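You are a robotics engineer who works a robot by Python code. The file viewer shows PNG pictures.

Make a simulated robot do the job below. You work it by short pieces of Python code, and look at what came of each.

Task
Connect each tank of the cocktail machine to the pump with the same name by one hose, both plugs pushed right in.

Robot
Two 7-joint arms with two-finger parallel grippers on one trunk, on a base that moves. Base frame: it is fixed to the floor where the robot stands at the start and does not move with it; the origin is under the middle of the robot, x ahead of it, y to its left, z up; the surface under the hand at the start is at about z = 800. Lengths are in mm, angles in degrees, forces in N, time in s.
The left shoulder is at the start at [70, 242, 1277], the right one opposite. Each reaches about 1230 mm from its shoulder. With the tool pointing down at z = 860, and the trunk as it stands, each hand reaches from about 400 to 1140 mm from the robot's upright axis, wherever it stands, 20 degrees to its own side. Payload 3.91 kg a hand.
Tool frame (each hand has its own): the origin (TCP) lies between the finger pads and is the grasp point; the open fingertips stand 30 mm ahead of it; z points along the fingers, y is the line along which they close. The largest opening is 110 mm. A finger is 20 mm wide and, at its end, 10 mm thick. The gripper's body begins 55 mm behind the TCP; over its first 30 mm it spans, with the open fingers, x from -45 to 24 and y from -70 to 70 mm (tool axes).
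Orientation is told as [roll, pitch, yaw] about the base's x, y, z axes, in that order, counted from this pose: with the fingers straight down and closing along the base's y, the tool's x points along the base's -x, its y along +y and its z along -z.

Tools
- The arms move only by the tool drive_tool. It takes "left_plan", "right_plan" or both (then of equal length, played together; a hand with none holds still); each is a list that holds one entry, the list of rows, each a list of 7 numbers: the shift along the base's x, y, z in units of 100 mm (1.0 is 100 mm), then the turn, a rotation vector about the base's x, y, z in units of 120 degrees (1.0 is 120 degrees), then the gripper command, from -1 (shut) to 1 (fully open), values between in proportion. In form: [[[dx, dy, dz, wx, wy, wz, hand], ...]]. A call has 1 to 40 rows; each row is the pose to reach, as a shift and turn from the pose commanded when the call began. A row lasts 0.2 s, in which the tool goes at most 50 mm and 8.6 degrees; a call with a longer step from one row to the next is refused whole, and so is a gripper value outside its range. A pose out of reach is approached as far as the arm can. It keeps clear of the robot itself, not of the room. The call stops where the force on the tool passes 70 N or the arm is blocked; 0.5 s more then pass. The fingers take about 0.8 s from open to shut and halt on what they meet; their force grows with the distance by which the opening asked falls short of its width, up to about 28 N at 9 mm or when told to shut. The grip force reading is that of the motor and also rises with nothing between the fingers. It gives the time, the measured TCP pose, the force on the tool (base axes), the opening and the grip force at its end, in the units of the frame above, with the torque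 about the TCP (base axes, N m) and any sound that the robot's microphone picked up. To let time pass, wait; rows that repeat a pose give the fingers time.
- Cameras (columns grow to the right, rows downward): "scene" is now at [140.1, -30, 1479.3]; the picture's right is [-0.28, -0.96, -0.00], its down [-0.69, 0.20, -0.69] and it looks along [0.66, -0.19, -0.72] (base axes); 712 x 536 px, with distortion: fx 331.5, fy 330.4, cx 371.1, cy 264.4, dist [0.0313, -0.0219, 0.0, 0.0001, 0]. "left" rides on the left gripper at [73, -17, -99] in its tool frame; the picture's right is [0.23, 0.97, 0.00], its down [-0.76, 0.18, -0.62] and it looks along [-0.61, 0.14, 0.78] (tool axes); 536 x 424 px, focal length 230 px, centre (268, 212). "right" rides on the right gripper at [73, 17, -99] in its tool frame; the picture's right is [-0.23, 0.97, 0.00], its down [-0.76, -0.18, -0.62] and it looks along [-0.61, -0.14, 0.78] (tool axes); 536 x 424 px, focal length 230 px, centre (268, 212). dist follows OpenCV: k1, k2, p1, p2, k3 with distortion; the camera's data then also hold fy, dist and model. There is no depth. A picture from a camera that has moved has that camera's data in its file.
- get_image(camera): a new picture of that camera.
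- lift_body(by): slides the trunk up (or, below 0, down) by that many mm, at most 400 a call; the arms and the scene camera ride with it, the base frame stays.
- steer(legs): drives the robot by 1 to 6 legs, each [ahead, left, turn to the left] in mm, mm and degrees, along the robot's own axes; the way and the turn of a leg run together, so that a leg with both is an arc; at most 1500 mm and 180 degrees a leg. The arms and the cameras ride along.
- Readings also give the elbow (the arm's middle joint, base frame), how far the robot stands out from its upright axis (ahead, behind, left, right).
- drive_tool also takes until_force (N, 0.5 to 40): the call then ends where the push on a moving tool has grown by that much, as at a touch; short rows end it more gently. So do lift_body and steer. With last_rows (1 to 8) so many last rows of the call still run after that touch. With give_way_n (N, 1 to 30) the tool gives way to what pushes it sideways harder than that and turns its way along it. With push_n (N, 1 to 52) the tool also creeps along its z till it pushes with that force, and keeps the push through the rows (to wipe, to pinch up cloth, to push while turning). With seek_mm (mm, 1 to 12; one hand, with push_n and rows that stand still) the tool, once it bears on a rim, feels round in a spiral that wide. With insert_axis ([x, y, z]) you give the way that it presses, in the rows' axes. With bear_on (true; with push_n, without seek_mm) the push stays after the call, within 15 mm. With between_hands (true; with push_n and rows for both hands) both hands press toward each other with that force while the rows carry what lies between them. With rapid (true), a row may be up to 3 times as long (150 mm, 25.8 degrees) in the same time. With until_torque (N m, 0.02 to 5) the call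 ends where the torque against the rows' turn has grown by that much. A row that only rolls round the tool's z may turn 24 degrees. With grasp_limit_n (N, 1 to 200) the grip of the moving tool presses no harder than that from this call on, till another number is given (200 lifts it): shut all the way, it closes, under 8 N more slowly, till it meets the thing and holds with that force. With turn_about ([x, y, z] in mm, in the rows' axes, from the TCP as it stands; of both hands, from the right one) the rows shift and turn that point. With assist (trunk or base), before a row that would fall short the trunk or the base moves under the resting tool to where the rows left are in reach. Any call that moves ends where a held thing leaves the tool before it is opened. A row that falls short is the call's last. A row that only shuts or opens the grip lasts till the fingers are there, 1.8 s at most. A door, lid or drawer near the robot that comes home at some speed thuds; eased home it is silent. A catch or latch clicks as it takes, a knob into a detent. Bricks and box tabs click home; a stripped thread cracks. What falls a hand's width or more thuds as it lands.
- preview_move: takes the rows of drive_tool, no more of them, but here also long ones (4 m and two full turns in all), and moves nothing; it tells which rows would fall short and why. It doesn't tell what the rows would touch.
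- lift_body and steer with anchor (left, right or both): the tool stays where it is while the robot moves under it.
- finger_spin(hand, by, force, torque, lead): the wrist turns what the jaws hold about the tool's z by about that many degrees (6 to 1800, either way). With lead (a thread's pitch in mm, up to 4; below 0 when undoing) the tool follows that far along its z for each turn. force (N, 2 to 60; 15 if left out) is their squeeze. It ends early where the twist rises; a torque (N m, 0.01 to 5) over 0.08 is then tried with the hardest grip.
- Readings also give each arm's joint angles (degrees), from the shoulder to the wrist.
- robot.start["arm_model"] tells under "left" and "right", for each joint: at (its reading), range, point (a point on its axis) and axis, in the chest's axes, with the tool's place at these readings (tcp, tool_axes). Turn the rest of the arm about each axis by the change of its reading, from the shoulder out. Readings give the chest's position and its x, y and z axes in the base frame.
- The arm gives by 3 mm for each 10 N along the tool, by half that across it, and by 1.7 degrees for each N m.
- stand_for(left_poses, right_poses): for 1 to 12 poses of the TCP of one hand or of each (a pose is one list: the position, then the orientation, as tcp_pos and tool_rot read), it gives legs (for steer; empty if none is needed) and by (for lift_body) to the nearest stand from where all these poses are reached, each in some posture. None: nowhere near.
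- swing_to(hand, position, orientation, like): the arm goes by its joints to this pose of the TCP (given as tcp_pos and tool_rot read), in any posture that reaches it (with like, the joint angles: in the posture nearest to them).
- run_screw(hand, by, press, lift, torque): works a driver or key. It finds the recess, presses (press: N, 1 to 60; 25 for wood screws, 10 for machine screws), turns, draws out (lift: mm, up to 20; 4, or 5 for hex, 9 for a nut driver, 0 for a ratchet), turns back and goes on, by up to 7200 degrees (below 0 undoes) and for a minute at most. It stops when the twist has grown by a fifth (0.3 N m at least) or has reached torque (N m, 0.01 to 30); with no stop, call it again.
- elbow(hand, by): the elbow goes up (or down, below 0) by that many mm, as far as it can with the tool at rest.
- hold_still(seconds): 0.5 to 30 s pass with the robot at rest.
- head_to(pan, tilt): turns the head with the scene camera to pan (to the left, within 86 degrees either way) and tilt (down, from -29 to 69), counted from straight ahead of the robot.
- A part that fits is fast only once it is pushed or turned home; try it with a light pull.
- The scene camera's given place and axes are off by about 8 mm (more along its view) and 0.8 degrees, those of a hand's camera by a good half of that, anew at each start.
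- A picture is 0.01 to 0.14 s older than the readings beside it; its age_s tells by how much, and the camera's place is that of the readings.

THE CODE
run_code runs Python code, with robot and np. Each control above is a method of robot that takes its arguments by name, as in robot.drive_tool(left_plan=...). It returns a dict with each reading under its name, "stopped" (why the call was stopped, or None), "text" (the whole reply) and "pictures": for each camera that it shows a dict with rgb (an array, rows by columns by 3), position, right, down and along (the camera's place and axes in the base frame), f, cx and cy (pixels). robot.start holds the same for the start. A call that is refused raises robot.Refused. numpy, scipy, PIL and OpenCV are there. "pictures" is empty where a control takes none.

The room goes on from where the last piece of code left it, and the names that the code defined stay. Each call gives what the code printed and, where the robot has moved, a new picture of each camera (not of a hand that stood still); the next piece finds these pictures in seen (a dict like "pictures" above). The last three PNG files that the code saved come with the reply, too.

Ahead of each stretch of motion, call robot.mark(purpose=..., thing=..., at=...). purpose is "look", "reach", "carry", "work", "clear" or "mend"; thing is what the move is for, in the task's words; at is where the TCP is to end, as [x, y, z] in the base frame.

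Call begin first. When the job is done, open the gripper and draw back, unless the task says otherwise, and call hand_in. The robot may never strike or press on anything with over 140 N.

Request:
begin()

```text
The code runs in /workdir/runs/start0.
t: 0.0
left_tcp_pos: [438.9, 241.0, 317.8]
left_tool_rot: [0.1, 0.1, 0.0]
left_contact_force: [0.5, -0.2, 0.1]
left_wrist_torque: [-0.02, 0.03, 0.02]
left_grip_width: 110.0
left_grasp_force: 0.0
left_joint angles: [-11.7, 5.2, -6.6, 78.7, 4.2, -66.3, 5.9]
left_elbow: [-0.8, 286.3, 740.6]
right_tcp_pos: [535.7, -614.3, 1257.0]
right_tool_rot: [-0.1, 0.1, 0.0]
right_contact_force: [0.6, 1.0, 0.1]
right_wrist_torque: [0.07, 0.03, -0.01]
right_grip_width: 110.0
right_grasp_force: 0.1
right_joint angles: [38.9, 94.1, -20.9, 116.1, -79.1, 104.6, -154.6]
right_elbow: [78.8, -780.0, 1320.4]
trunk travel left (down, up): [-722.0, 218.0]
robot x, y, heading: [2.4, 0.1, 0.1]
stands out: [596.0, 270.0, 352.0, 870.0]
chest position: [5.3, -4.9, 1277.2]
chest axes: [[1.0, 0.0, -0.0039], [0.0, 1.0, 0.0038], [0.0039, -0.0038, 1.0]]
head pan, tilt: [-16.1, 46.0]
at 0 s; pictures: scene, right, left
```

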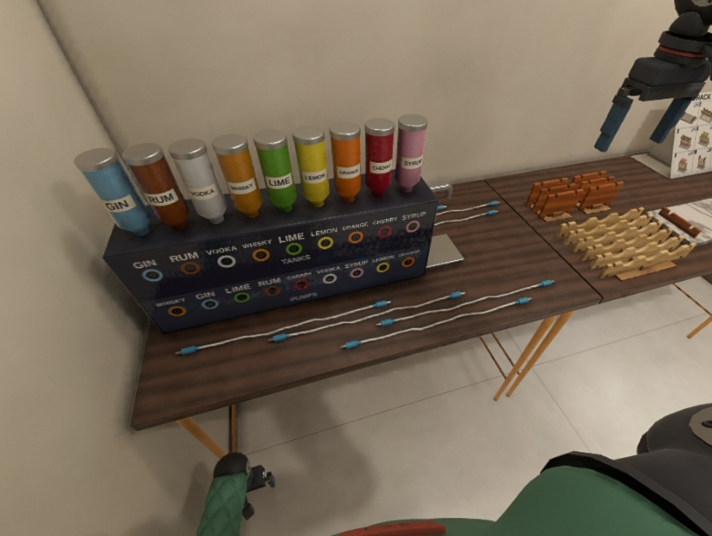

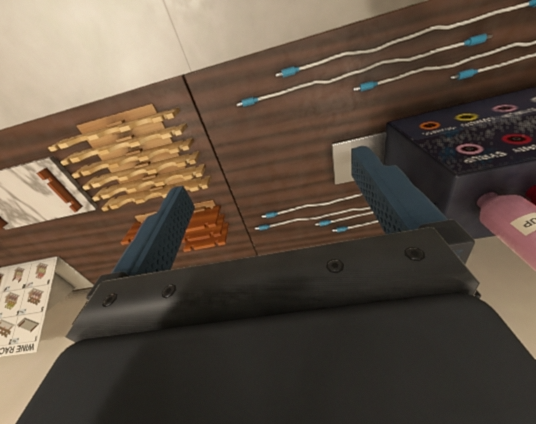

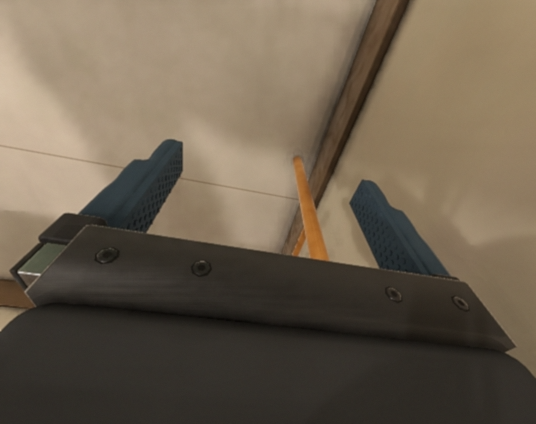

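```python
import numpy as np, cv2, json
from PIL import Image
S=robot.start
print(S.keys())
for k,v in S.items():
    if k not in('pictures','text'): print(k,v)
for c,p in S['pictures'].items():
    print(c,{k:v for k,v in p.items() if k!='rgb'})
def crop(p,box,s,name):
    im=p['rgb'] if isinstance(p,dict) else p
    x0,y0,x1,y1=box
    c=cv2.resize(im[y0:y1,x0:x1],None,fx=s,fy=s,interpolation=cv2.INTER_CUBIC)
    Image.fromarray(c).save(name)
crop(S['pictures']['scene'],(60,100,460,380),4,'a.png')
crop(S['pictures']['scene'],(330,140,630,380),4,'b.png')
crop(S['pictures']['right'],(200,0,536,280),4,'c.png')
```

```text
dict_keys(['stopped', 'text', 't', 'left_tcp_pos', 'left_tool_rot', 'left_contact_force', 'left_wrist_torque', 'left_grip_width', 'left_grasp_force', 'left_joint angles', 'left_elbow', 'right_tcp_pos', 'right_tool_rot', 'right_contact_force', 'right_wrist_torque', 'right_grip_width', 'right_grasp_force', 'right_joint angles', 'right_elbow', 'trunk travel left (down, up)', 'robot x, y, heading', 'stands out', 'chest position', 'chest axes', 'head pan, tilt', 'pictures', 'arm_model'])
stopped None
t 0.0
left_tcp_pos [438.9, 241.0, 317.8]
left_tool_rot [0.1, 0.1, 0.0]
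left_contact_force [0.5, -0.2, 0.1]
left_wrist_torque [-0.02, 0.03, 0.02]
left_grip_width 110.0
left_grasp_force 0.0
left_joint angles [-11.7, 5.2, -6.6, 78.7, 4.2, -66.3, 5.9]
left_elbow [-0.8, 286.3, 740.6]
right_tcp_pos [535.7, -614.3, 1257.0]
right_tool_rot [-0.1, 0.1, 0.0]
right_contact_force [0.6, 1.0, 0.1]
right_wrist_torque [0.07, 0.03, -0.01]
right_grip_width 110.0
right_grasp_force 0.1
right_joint angles [38.9, 94.1, -20.9, 116.1, -79.1, 104.6, -154.6]
right_elbow [78.8, -780.0, 1320.4]
trunk travel left (down, up) [-722.0, 218.0]
robot x, y, heading [2.4, 0.1, 0.1]
stands out [596.0, 270.0, 352.0, 870.0]
chest position [5.3, -4.9, 1277.2]
chest axes [[1.0, 0.0, -0.0039], [0.0, 1.0, 0.0038], [0.0039, -0.0038, 1.0]]
head pan, tilt [-16.1, 46.0]
arm_model {'left': {'at': [-11.69, 5.19, -6.64, 78.68, 4.2, -66.33, 5.88], 'range': [[-66.0, 170.0], [-23.0, 147.0], [-147.0, 147.0], [2.0, 144.0], [-164.0, 164.0], [-115.0, 115.0], [-172.0, 172.0]], 'point': [[65.1, 160.8, 0.4], [65.1, 247.4, 0.0], [32.9, 261.5, -158.4], [-6.0, 290.0, -535.7], [125.6, 278.6, -632.8], [435.8, 245.7, -766.9], [436.1, 245.4, -821.9]], 'axis': [[0.0, -1.0, 0.0038], [0.98, -0.0008, -0.1989], [0.1981, -0.0867, 0.9763], [-0.1312, -0.9895, -0.0613], [-0.9136, 0.0967, 0.395], [-0.1027, -0.9947, 0.0061], [-0.0065, 0.0068, 1.0]], 'slides': [False, False, False, False, False, False, False], 'tcp': [437.0, 244.5, -956.9], 'tool_axes': [[-1.0, 0.0001, -0.0065], [0.0001, 1.0, -0.0068], [0.0065, -0.0068, -1.0]]}, 'right': {'at': [38.9, 94.14, -20.9, 116.07, -79.11, 104.63, -154.63], 'range': [[-66.0, 170.0], [-23.0, 147.0], [-147.0, 147.0], [2.0, 144.0], [-164.0, 164.0], [-115.0, 115.0], [-172.0, 172.0]], 'point': [[65.1, -151.0, 1.6], [65.1, -237.6, 1.9], [57.7, -399.4, 11.6], [75.7, -777.8, 45.9], [229.1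, -744.9, 93.8], [525.3, -603.7, 180.5], [525.7, -604.1, 125.5]], 'axis': [[0.0, -1.0, 0.0038], [-0.7758, -0.0024, -0.631], [-0.0455, -0.9972, 0.0598], [-0.3113, 0.071, 0.9477], [0.8727, 0.4161, 0.2555], [-0.4282, 0.9036, -0.009], [0.0066, -0.0069, -1.0]], 'slides': [False, False, False, False, False, False, False], 'tcp': [526.5, -605.0, -9.5], 'tool_axes': [[-1.0, 0.0001, -0.0066], [0.0002, 1.0, -0.0069], [0.0066, -0.0069, -1.0]]}}
scene {'position': array([ 140.1,  -30. , 1479.3]), 'right': array([-0.2778, -0.9606, -0.0026]), 'down': array([-0.694 ,  0.2025, -0.6909]), 'along': array([ 0.6642, -0.1901, -0.7229]), 'f': 331.5, 'cx': 371.1, 'cy': 264.4, 'fy': 330.4, 'dist': array([ 0.0313, -0.0219,  0.    ,  0.0001,  0.    ]), 'model': 'radial', 'age_s': 0.028}
right {'position': array([ 461.6, -598.5, 1356.9]), 'right': array([ 2.275e-01,  9.738e-01, -1.000e-04]), 'down': array([ 0.7625, -0.1782,  0.6219]), 'along': array([ 0.6056, -0.1416, -0.7831]), 'f': 230.5, 'cx': 268.0, 'cy': 212.0, 'age_s': 0.024}
left {'position': array([366.1, 226.1, 414. ]), 'right': array([-0.2271,  0.9739,  0.0025]), 'down': array([0.7622, 0.1761, 0.6228]), 'along': array([ 0.6061,  0.1432, -0.7824]), 'f': 230.5, 'cx': 268.0, 'cy': 212.0, 'age_s': 0.032}
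at 0 s; pictures: a.png, b.png, c.png
```

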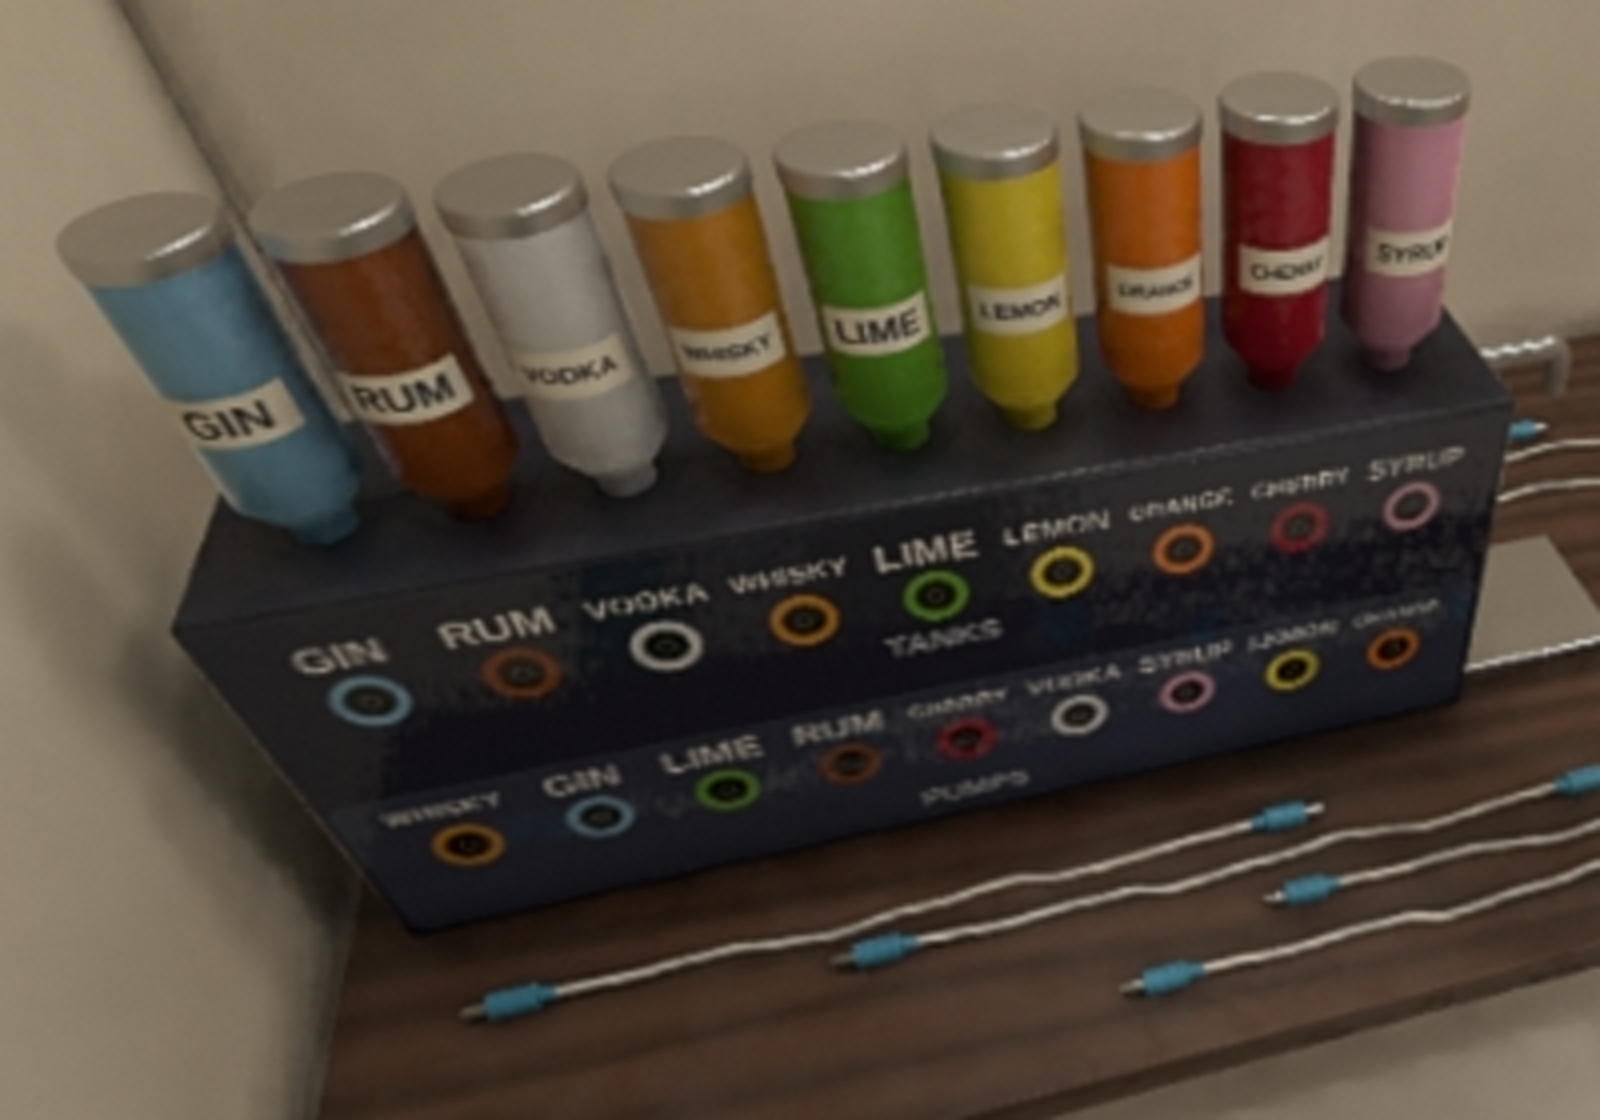

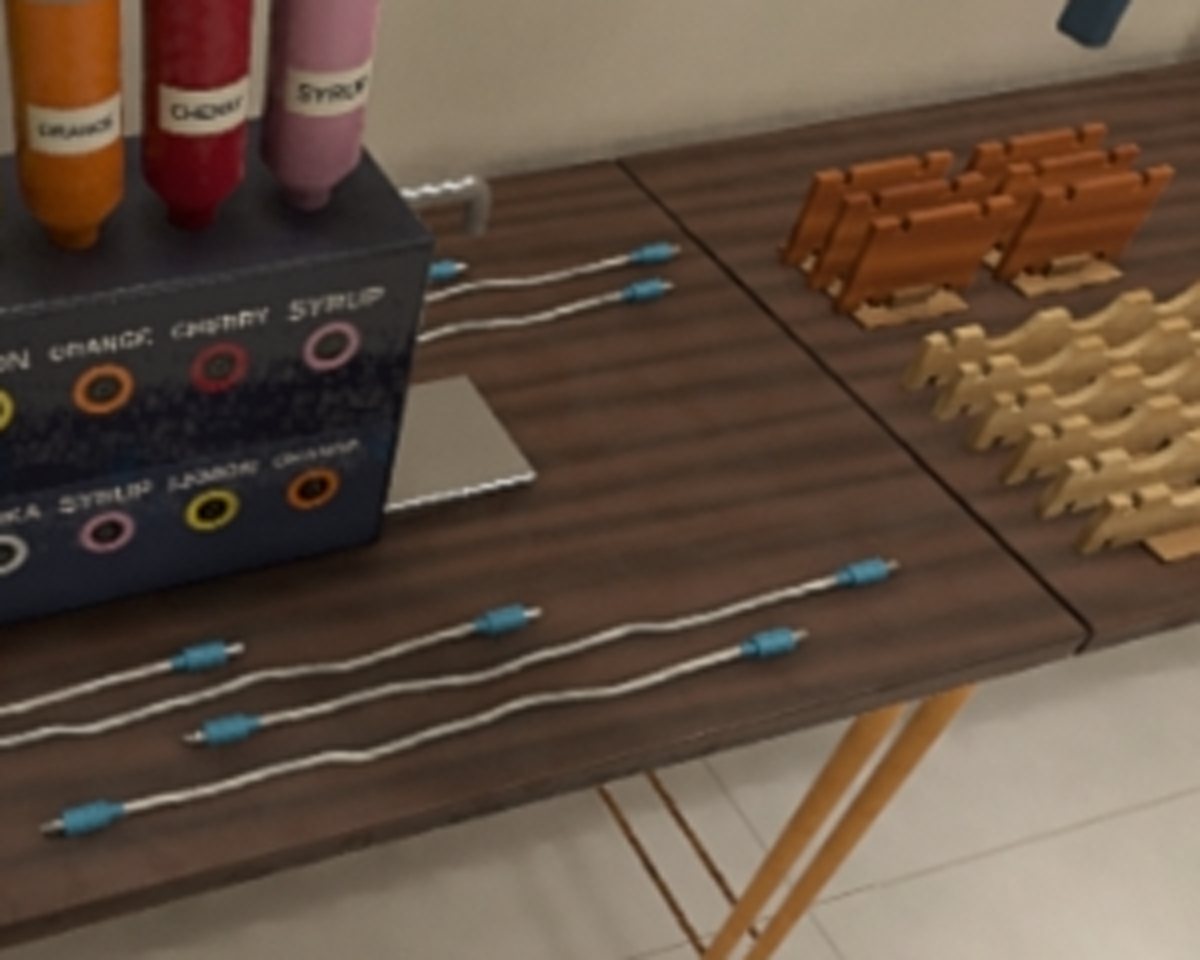

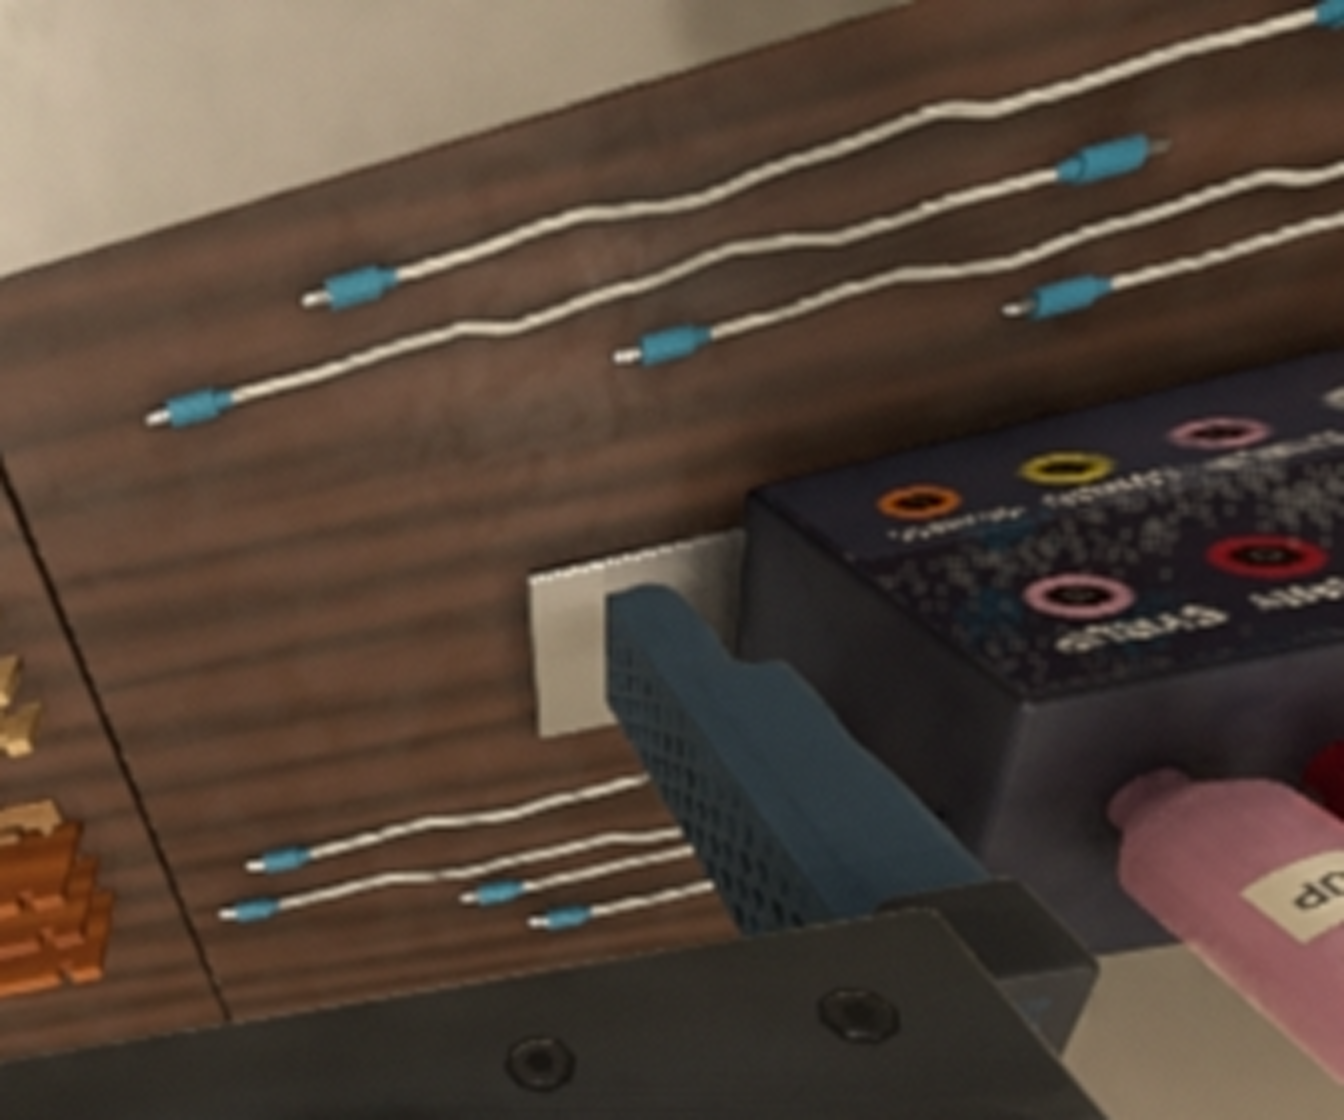

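```python
from scipy.spatial.transform import Rotation as Rot
from scipy.optimize import least_squares
np.set_printoptions(precision=1,suppress=True,linewidth=150)
def Kof(p):
    return np.array([[p['f'],0,p['cx']],[0,p.get('fy',p['f']),p['cy']],[0,0,1.]]), np.array(p.get('dist',np.zeros(5)),float)
def Rof(p):
    M=np.array([p['right'],p['down'],p['along']],float)
    u,_,vt=np.linalg.svd(M); return u@vt
def ray(p,uv):
    K,d=Kof(p)
    n=cv2.undistortPoints(np.array([[uv]],float),K,d)[0,0]
    v=Rof(p).T@np.array([n[0],n[1],1]); return np.array(p['position'],float),v/np.linalg.norm(v)
def proj(p,X):
    K,d=Kof(p); X=np.atleast_2d(np.array(X,float))
    Y=(X-p['position'])@Rof(p).T
    return cv2.projectPoints(Y.reshape(-1,1,3),np.zeros(3),np.zeros(3),K,d)[0].reshape(-1,2)
def onz(p,uv,z):
    o,v=ray(p,uv); return o+v*(z-o[2])/v[2]
def onplane(p,uv,P0,n):
    o,v=ray(p,uv); return o+v*((np.array(P0)-o)@n)/(v@n)
def tri(*obs):
    A=np.zeros((3,3));b=np.zeros(3);rs=[]
    for p,uv in obs:
        o,v=ray(p,uv);M=np.eye(3)-np.outer(v,v);A+=M;b+=M@o;rs.append((o,M))
    X=np.linalg.solve(A,b); return X,[round(float(np.linalg.norm(M@(X-o))),1) for o,M in rs]
sc0=S['pictures']['scene'];r0=S['pictures']['right']
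A=lambda x,y:(60+(x+.5)/4-.5,100+(y+.5)/4-.5)
B=lambda x,y:(330+(x+.5)/4-.5,140+(y+.5)/4-.5)
C=lambda x,y:(200+(x+.5)/4-.5,(y+.5)/4-.5)
for n,a,c in [('T syrup',A(1410,505),C(1077,595)),('T cherry',A(1297,526),C(1266,555)),('P orange',A(1392,648),C(919,501)),('P lemon',A(1292,669),C(1065,467)),('P syrup',A(1186,692),C(1218,432)),
  ('h1R',B(773,641),C(355,288)),('h2R',B(868,572),C(193,408)),('h3R',B(507,618),C(668,345)),('h4R',B(207,656),C(1067,296)),('h2L',B(224,730),C(1113,157)),('h5R',B(650,291),C(281,860)),('h6R',B(657,253),C(252,910)),
  ('corner top',A(1512,402),C(1025,703)),('corner bot',A(1460,700),C(750,492)),('tray',B(536,477),C(530,576)),('tray2',B(467,376),C(539,737))]:
    print(n,*tri((sc0,a),(r0,c)))
```

```text
T syrup [ 701.6 -292.8  971.2] [0.2, 0.2]
T cherry [ 699.3 -221.6  973.4] [0.6, 0.6]
P orange [ 702.3 -292.8  846.2] [1.6, 1.6]
P lemon [ 699.9 -222.4  849. ] [1.8, 1.8]
P syrup [ 698.6 -150.9  849.9] [2.0, 2.0]
h1R [ 547.2 -569.5  771. ] [4.8, 4.8]
h2R [ 586.7 -673.9  763.8] [4.5, 4.5]
h3R [ 611.6 -404.8  776.9] [2.7, 2.7]
h4R [ 633.3 -199.5  784.1] [1.6, 1.6]
h2L [ 574.6 -193.2  783.5] [3.2, 3.2]
h5R [ 937.8 -704.8  752.6] [3.0, 3.0]
h6R [ 989.4 -742.8  750.1] [3.0, 3.0]
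corner top [ 705.6 -349.9 1033. ] [1.7, 1.7]
corner bot [ 706.8 -351.9  772. ] [1.0, 1.0]
tray [ 731.1 -487.5  772.8] [2.3, 2.3]
tray2 [ 856.3 -488.9  770.3] [0.1, 0.1]
at 0 s; pictures: none, as the robot has not moved
```

```python
def grab(cam,n=1):
    ps=[]
    for i in range(n):
        r=robot.get_image(camera=cam)
        ps.append(r['pictures'][cam])
    p=dict(ps[-1]); p['rgb']=np.clip(np.mean([q['rgb'].astype(float) for q in ps],0)+.5,0,255).astype(np.uint8)
    p['st']={k:v for k,v in r.items() if k not in('pictures','text')}
    return p
sc0=grab('scene',6); r0=grab('right',6); l0=grab('left',3)
print(sc0['st'].keys(), sc0['position'], r0['position'])
def gam(im,g=0.7): return (255*(im/255.)**g).astype(np.uint8)
crop(gam(sc0['rgb']),(0,0,712,536),2,'a.png')
crop(gam(r0['rgb']),(0,0,536,424),3,'b.png')
crop(gam(sc0['rgb']),(160,280,420,370),6,'c.png')
```

```text
dict_keys(['stopped', 'taken']) [ 140.1  -30.  1479.3] [ 461.6 -598.5 1356.9]
at 0 s; pictures: a.png, b.png, c.png
```

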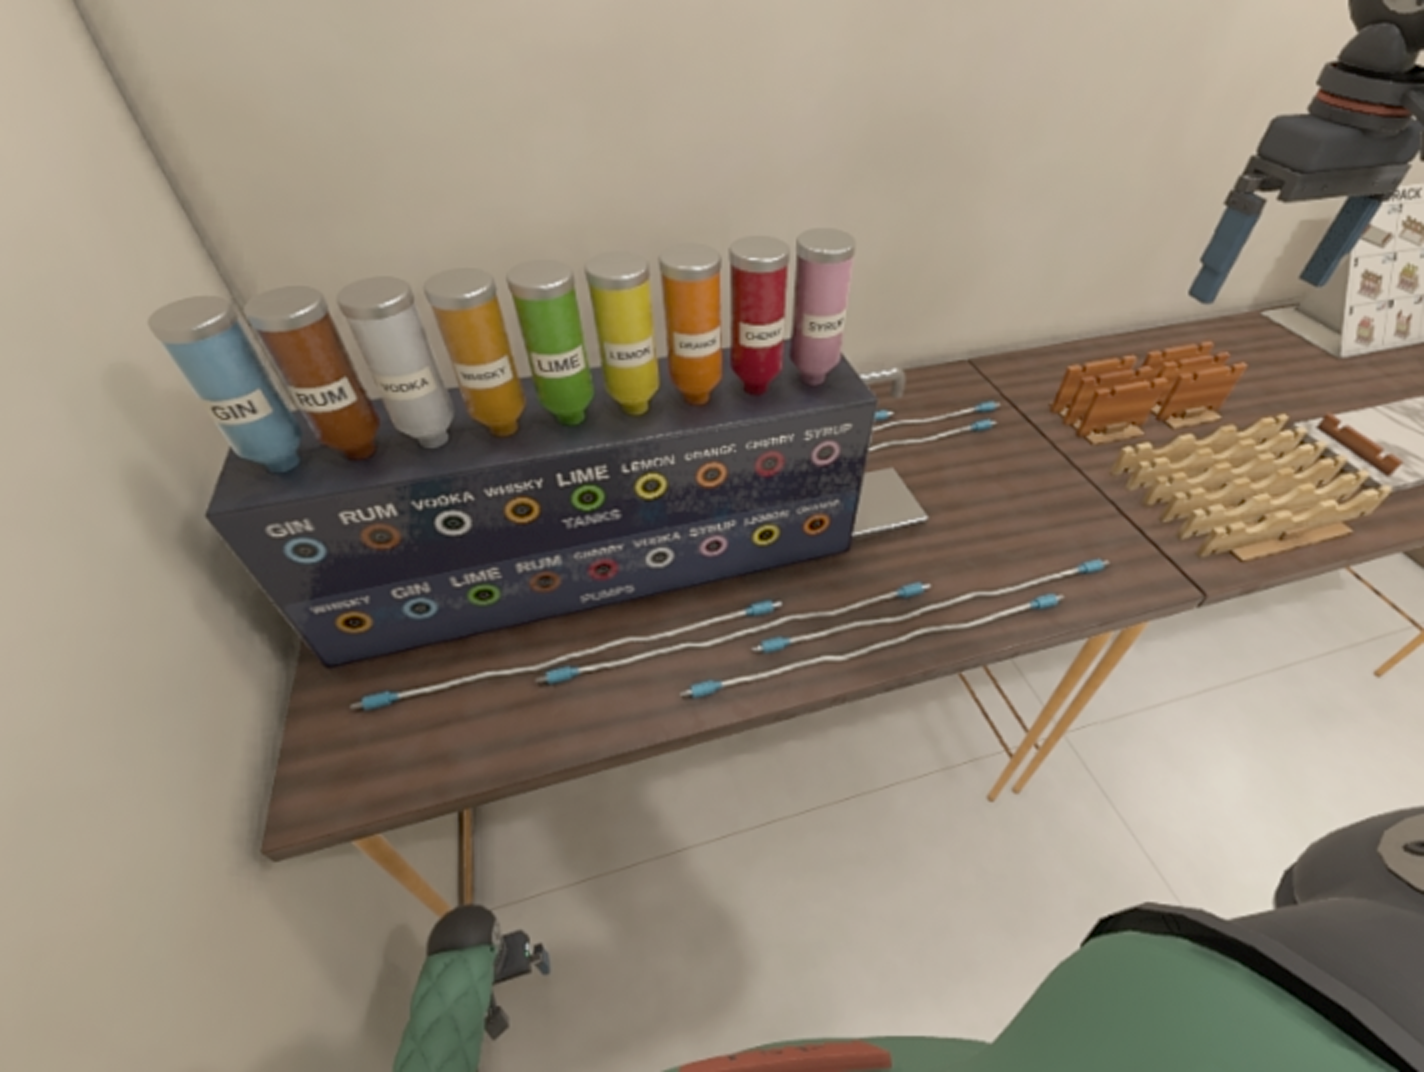

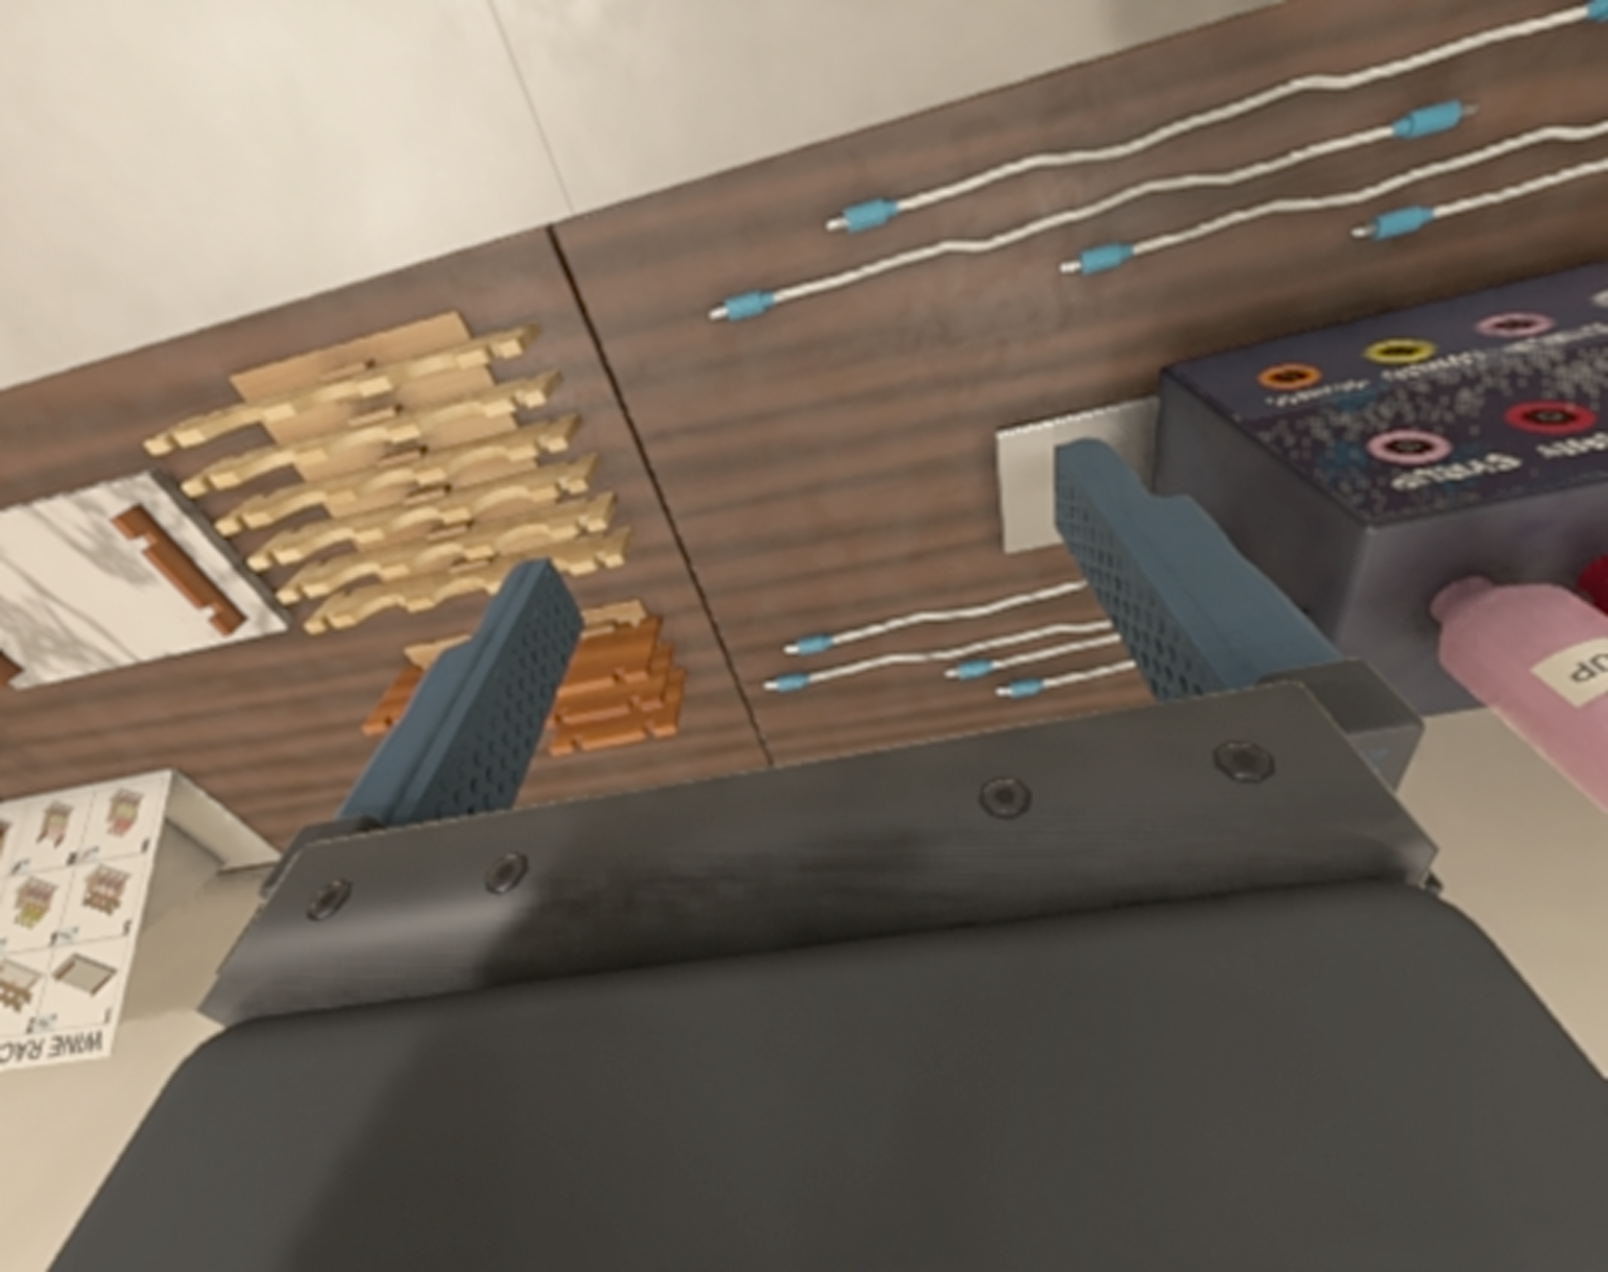

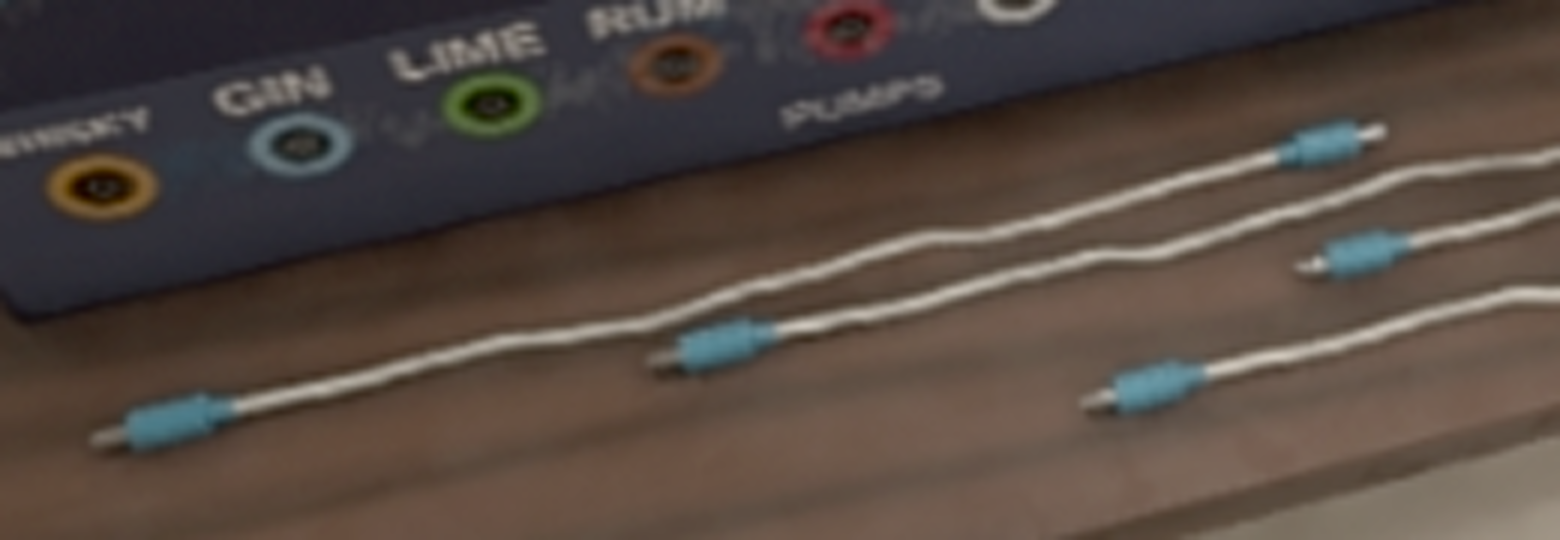

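```python
TN=['GIN','RUM','VODKA','WHISKY','LIME','LEMON','ORANGE','CHERRY','SYRUP']
PN=['WHISKY','GIN','LIME','RUM','CHERRY','VODKA','SYRUP','LEMON','ORANGE']
Tpx=[A(*q) for q in [(369,701),(521,672),(666,646),(803,620),(935,595),(1061,572),(1183,549),(1297,526),(1410,505)]]
Ppx=[A(*q) for q in [(467,845),(600,817),(726,789),(849,762),(966,738),(1078,715),(1186,692),(1292,669),(1392,648)]]
def sock(m,row,i):
    x,y,z,yaw,sp,dz=m[:6]; a=np.radians(yaw)
    return np.array([x,y,z+(dz if row=='T' else 0)])+(4-i)*sp*np.array([-np.sin(a),np.cos(a),0])
def adj(p,c):
    q=dict(p); R=Rof(p); R2=Rot.from_rotvec(np.radians(c[3:6])).as_matrix().T@R
    q['position']=np.array(p['position'])+R.T@c[:3]; q['right'],q['down'],q['along']=R2; return q
pl=[(B(773,641),C(355,288)),(B(868,572),C(193,408)),(B(507,618),C(668,345)),(B(207,656),C(1067,296)),(B(224,730),C(1113,157)),(B(650,291),C(281,860)),(B(657,253),C(252,910))]
def res(x):
    m=x[:6];zt=x[6];cs=x[7:13];cr=x[13:19]
    s=adj(sc0,cs);r=adj(r0,cr);o=[]
    for i in range(9):
        o+=list(proj(s,sock(m,'T',i))[0]-Tpx[i])+list(proj(s,sock(m,'P',i))[0]-Ppx[i])
    for row,i,c in [('T',8,C(1077,595)),('T',7,C(1266,555)),('P',8,C(919,501)),('P',7,C(1065,467)),('P',6,C(1218,432))]:
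        o+=list(proj(r,sock(m,row,i))[0]-c)
    for a,c in pl:
        o+=list(.6*(proj(r,onz(s,a,zt+8))[0]-c))
    o=list(np.array(o)/.3)
    return np.array(o+list(cs[:3]/5)+list(cs[3:]/.5)+list(cr[:3]/3)+list(cr[3:]/.3))
f=least_squares(res,np.r_[700,-10,848,0,71,124,780,np.zeros(12)])
np.set_printoptions(precision=2)
print(f.x,f.cost); print(np.sqrt(np.diag(np.linalg.inv(f.jac.T@f.jac))))
M=f.x[:6].copy();ZT=f.x[6];CS=f.x[7:13].copy();CR=f.x[13:19].copy()
s=adj(sc0,CS); r=adj(r0,CR)
H=lambda x,y:((x+.5)/2-.5,(y+.5)/2-.5)
for n,q in [('tab FL',H(262,850)),('tab FR',H(1203,593)),('tab BR',H(970,360)),('mach BL',H(327,665)),('mach BR',H(850,548)),('left edge',H(302,645))]:
    print(n,onz(s,q,ZT))
for n,q in [('h4L',H(376,701)),('h3L',H(558,676)),('h1L',H(703,689)),('h2L',H(772,644)),('h4R',H(763,608)),('h3R',H(912,590)),('h1R',H(1046,601)),('h2R',H(1093,566))]:
    print(n,onz(s,q,ZT+8))
G=lambda x,y:((x+.5)/3-.5,(y+.5)/3-.5)
for q in [G(810,645),G(788,683),G(970,669),G(1022,688)]: print('rear',onz(r,q,ZT+8))
print('wall floor',onz(s,H(462,880),0),onz(s,H(462,815),0), onz(l0,(372,0),0), onz(l0,(330,130),0), onz(l0,(412,0),80))
zt=onplane(s,A(1512,402),sock(M,'P',4),np.array([1,0,0.]));print('top',zt, onplane(s,A(172,630),sock(M,'P',4),np.array([1,0,0.])))
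print('top rear',onz(s,A(1445,310),zt[2]),'tank foot',onz(s,A(1390,362),zt[2]))
xt=onz(s,A(1390,362),zt[2])[0]
print('tank top',onplane(s,A(1410,80),[xt,0,0],np.array([1,0,0.])),'spout',onplane(s,A(1560,345),[xt,0,0],np.array([1,0,0.])),onplane(s,A(1555,390),[xt,0,0],np.array([1,0,0.])))
```

```text
[690.6  -25.29 869.25   0.66  69.5  119.44 797.35   5.04   1.42  -4.58   0.78   0.65  -0.44   1.74   0.73   1.65   0.1    0.12   0.38] 15.37552642707282
[4.44 4.81 5.58 0.26 0.64 1.19 6.07 4.24 3.5  3.94 0.14 0.19 0.19 2.86 2.73 2.76 0.17 0.21 0.2 ]
tab FL [484.98 339.76 797.35]
tab FR [ 499.89 -781.89  797.35]
tab BR [1101.08 -781.11  797.35]
mach BL [693.48 308.86 797.35]
mach BR [ 701.32 -364.3   797.35]
left edge [732.41 341.49 797.35]
h4L [620.84 246.2  805.35]
h3L [597.31  48.11 805.35]
h1L [ 533.98 -110.15  805.35]
h2L [ 571.45 -206.03  805.35]
h4R [ 627.19 -212.08  805.35]
h3R [ 602.59 -409.47  805.35]
h1R [ 539.21 -567.97  805.35]
h2R [ 574.75 -664.88  805.35]
rear [ 899.65 -692.37  805.35]
rear [ 945.14 -727.19  805.35]
rear [ 971.27 -535.55  805.35]
rear [1011.98 -483.19  805.35]
wall floor [716.62 375.62   0.  ] [852.48 376.49   0.  ] [305.74 354.72   0.  ] [479.11 367.46  -0.  ] [307.67 371.6   80.  ]
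top [ 690.6  -355.74 1053.92] [ 690.6   309.3  1049.62]
top rear [ 791.37 -356.61 1053.92] tank foot [ 746.69 -304.11 1053.92]
tank top [ 746.69 -299.08 1215.46] spout [ 746.69 -413.34 1046.89] [ 746.69 -416.44 1014.4 ]
at 0 s; pictures: none, as the robot has not moved
```

```python
R0=np.array([[-1,0,0],[0,1,0],[0,0,-1.]]).T
def rpy2R(rpy): return Rot.from_euler('xyz',rpy,degrees=True).as_matrix()@R0
def R2rpy(R): return Rot.from_matrix(R@R0.T).as_euler('xyz',degrees=True)
ST={k:v for k,v in S.items() if k not in('pictures','text','arm_model')}
def tcp(st=None,h='right'):
    st=st or ST; return np.array(st[h+'_tcp_pos'],float),rpy2R(st[h+'_tool_rot'])
P,R=tcp()
print('cam in tool',R.T@(r0['position']-P)); 
np.set_printoptions(precision=4);print(Rof(r0)@R);np.set_printoptions(precision=1)
def intool(p,uv,ax,val,P,R):
    o,v=ray(p,uv);o=R.T@(o-P);v=R.T@v;return o+v*(val-o[ax])/v[ax]
for n,q in [('rail L',G(303,841)),('rail R',G(1299,682)),('rail L2',G(198,1008)),('rail R2',G(1437,850))]:
    print(n,intool(r0,q,2,-55,P,R),intool(r0,q,0,24,P,R),intool(r0,q,0,15,P,R))
for n,q,y in [('fL tip a',G(548,560),-55),('fL tip b',G(583,622),-55),('fR tip a',G(1055,447),55),('fR tip b',G(1056,524),55),('fR in',G(1157,700),55),('fR in2',G(1232,690),55)]:
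    print(n,intool(r0,q,1,y,P,R))
for n,q in [('fR outer tip',G(1105,442)),('step',G(1150,493)),('step2',G(1188,497)),('base',G(1338,660)),('car',G(1368,660)),('car2',G(1423,725)),('fL outer',G(515,563))]:
    print(n,intool(r0,q,0,10,P,R))
crop(gam(sc0['rgb']),(580,0,712,160),7,'a.png')
crop(gam(sc0['rgb']),(190,440,290,536),8,'b.png')
AM=S['arm_model']
def fk(q,st=None,h='right',full=False):
    st=st or ST; m=AM[h]
    Rr=np.eye(3);t=np.zeros(3);pts=[]
    for i in range(7):
        p=np.array(m['point'][i]);a=np.array(m['axis'][i]);a=a/np.linalg.norm(a)
        pts.append(Rr@p+t)
        Ri=Rot.from_rotvec(a*np.radians(q[i]-m['at'][i])).as_matrix()
        t=Rr@(p-Ri@p)+t;Rr=Rr@Ri
    Cc=np.array(st['chest axes']).T;c=np.array(st['chest position'])
    Pp=Cc@(Rr@np.array(m['tcp'])+t)+c;Rt=Cc@Rr@np.array(m['tool_axes']).T
    if full: return Pp,Rt,np.array([Cc@p+c for p in pts])
    return Pp,Rt
print(fk(ST['right_joint angles'],full=True))
```

```text
cam in tool [ 74.27  15.63 -99.8 ]
[[-0.2276  0.9738 -0.002 ]
 [-0.7615 -0.1792 -0.6229]
 [-0.607  -0.1402  0.7823]]
rail L [ 24.5 -51.6 -55. ] [ 24.  -52.3 -54.5] [ 15.  -64.4 -46.4]
rail R [ 24.7  48.5 -55. ] [ 24.   49.  -54.4] [ 15.   55.  -46.2]
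rail L2 [ -7. -93. -55.] [ 24.  -51.6 -72.1] [ 15.  -63.7 -67.1]
rail R2 [ -5.6  68.5 -55. ] [ 24.   48.9 -71.6] [ 15.   54.9 -66.6]
fL tip a [ 10.2 -55.   25.1]
fL tip b [ -7.1 -55.   25.5]
fR tip a [ 1.9 55.  43.9]
fR tip b [-17.5  55.   43.6]
fR in [-17.7  55.  -15.7]
fR in2 [  3.3  55.  -35.3]
fR outer tip [10.  59.2 25.5]
step [10.  59.4  4.4]
step2 [10.  64.   0.9]
base [ 10.   63.7 -39.3]
car [ 10.   66.5 -40.1]
car2 [ 10.   65.7 -50.1]
fL outer [ 10.  -63.5  27.2]
(array([ 531.9, -609.4, 1263.1]), array([[-1., -0.,  0.],
       [-0.,  1., -0.],
       [-0., -0., -1.]]), array([[  70.4, -155.9, 1278. ],
       [  70.4, -242.5, 1277.9],
       [  63.1, -404.4, 1287. ],
       [  81.4, -782.9, 1319.6],
       [ 235. , -750. , 1367. ],
       [ 531.4, -608.9, 1453.1],
       [ 531.6, -609.1, 1398.1]]))
at 0 s; pictures: a.png, b.png
```

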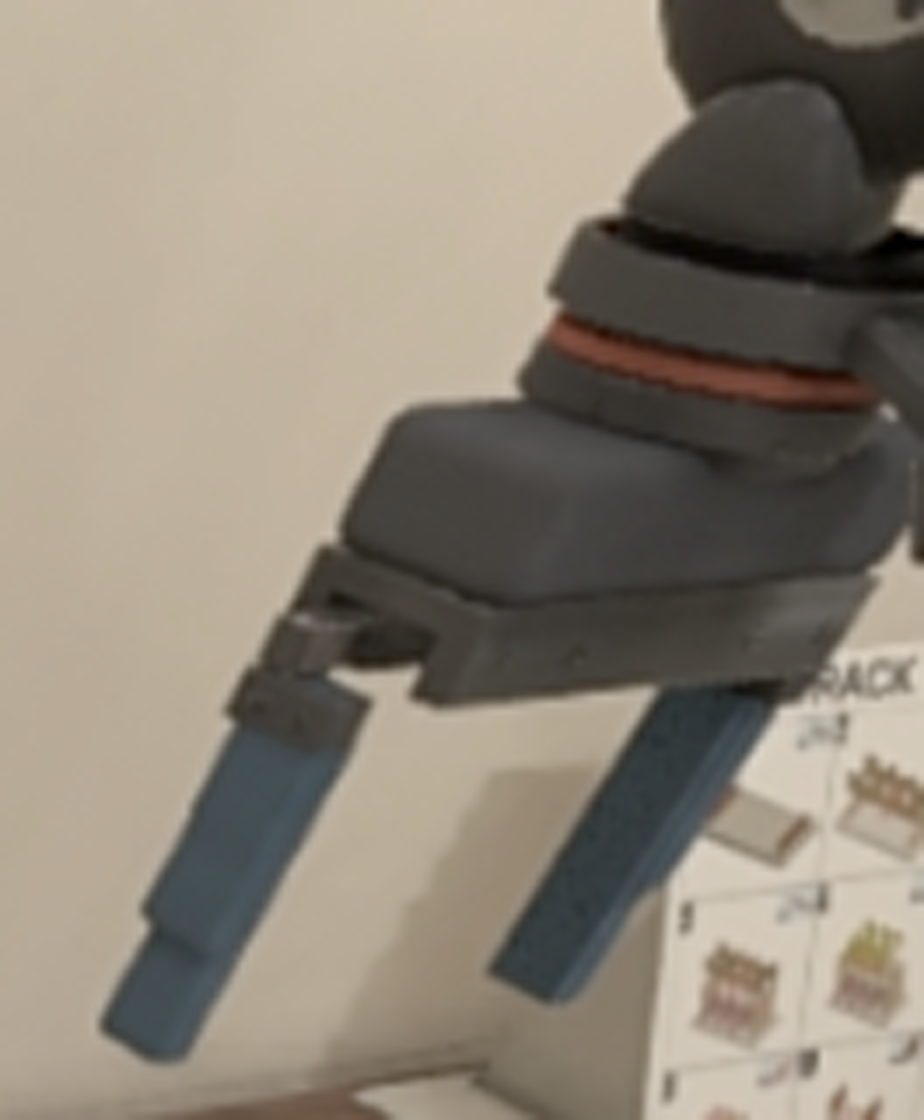

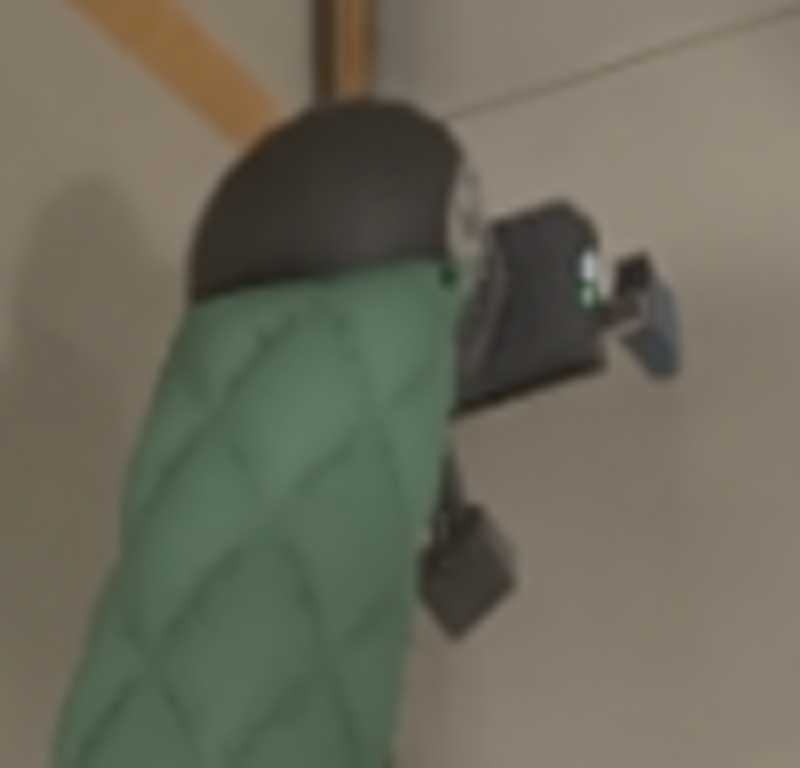

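```python
def Rgrip(yaw,alpha=40,roll=0,pitch=0):
    # plug axis points along yaw (deg); tool leans back by alpha; roll>0 leans hand to the right of the axis
    return (Rot.from_euler('z',yaw,degrees=True)*Rot.from_euler('y',pitch,degrees=True)*Rot.from_euler('x',roll,degrees=True)*Rot.from_euler('y',-alpha,degrees=True)).as_matrix()@R0
print(Rgrip(0), Rgrip(0,40,30)[:,2])
def rows_to(poses,P0,Rc,hand):
    hs=hand if hasattr(hand,'__len__') else [hand]*len(poses)
    return [[*map(float,(p-P0)/100),*map(float,Rot.from_matrix(R@Rc.T).as_rotvec(degrees=True)/120),float(h)] for (p,R),h in zip(poses,hs)]
P,R=tcp()
pv=robot.preview_move(right_plan=[rows_to([(np.array([520,-100,1050.]),Rgrip(45,20)),(np.array([600,200,900.]),Rgrip(90)),(np.array([621,230,829.]),Rgrip(90))],P,R,0)])
print(pv)
RNG=np.array(AM['right']['range'])
def swivel(pts):
    s_,e,w=pts[1],pts[3],pts[5];u=(w-s_)/np.linalg.norm(w-s_)
    d=np.array([0,0,-1.]);d-=u*(d@u);d/=np.linalg.norm(d);o=np.cross(d,u)
    return np.degrees(np.arctan2((e-s_)@o,(e-s_)@d))
def ik(P,R,q0,sw=None,st=None):
    def f(q):
        p,r,pts=fk(q,st,full=True)
        o=list(p-P)+list(Rot.from_matrix(r@R.T).as_rotvec(degrees=True)*4)
        if sw is not None: o.append((swivel(pts)-sw)*1)
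        else: o+=list((q-np.array(q0))*.01)
        return np.array(o)
    r=least_squares(f,np.clip(q0,RNG[:,0]+.1,RNG[:,1]-.1),bounds=(RNG[:,0],RNG[:,1]),max_nfev=60)
    return r.x,np.linalg.norm(r.fun[:6])
print('swivel now',swivel(fk(ST['right_joint angles'],full=True)[2]))
```

```text
[[-0.8  0.   0.6]
 [ 0.   1.   0. ]
 [-0.6  0.  -0.8]] [ 0.6  0.4 -0.7]
{'stopped': None, 'text': 'every row is in reach', 'every row is in reach': '', 'pictures': {}}
swivel now 82.00573965971883
at 0 s; pictures: scene
```

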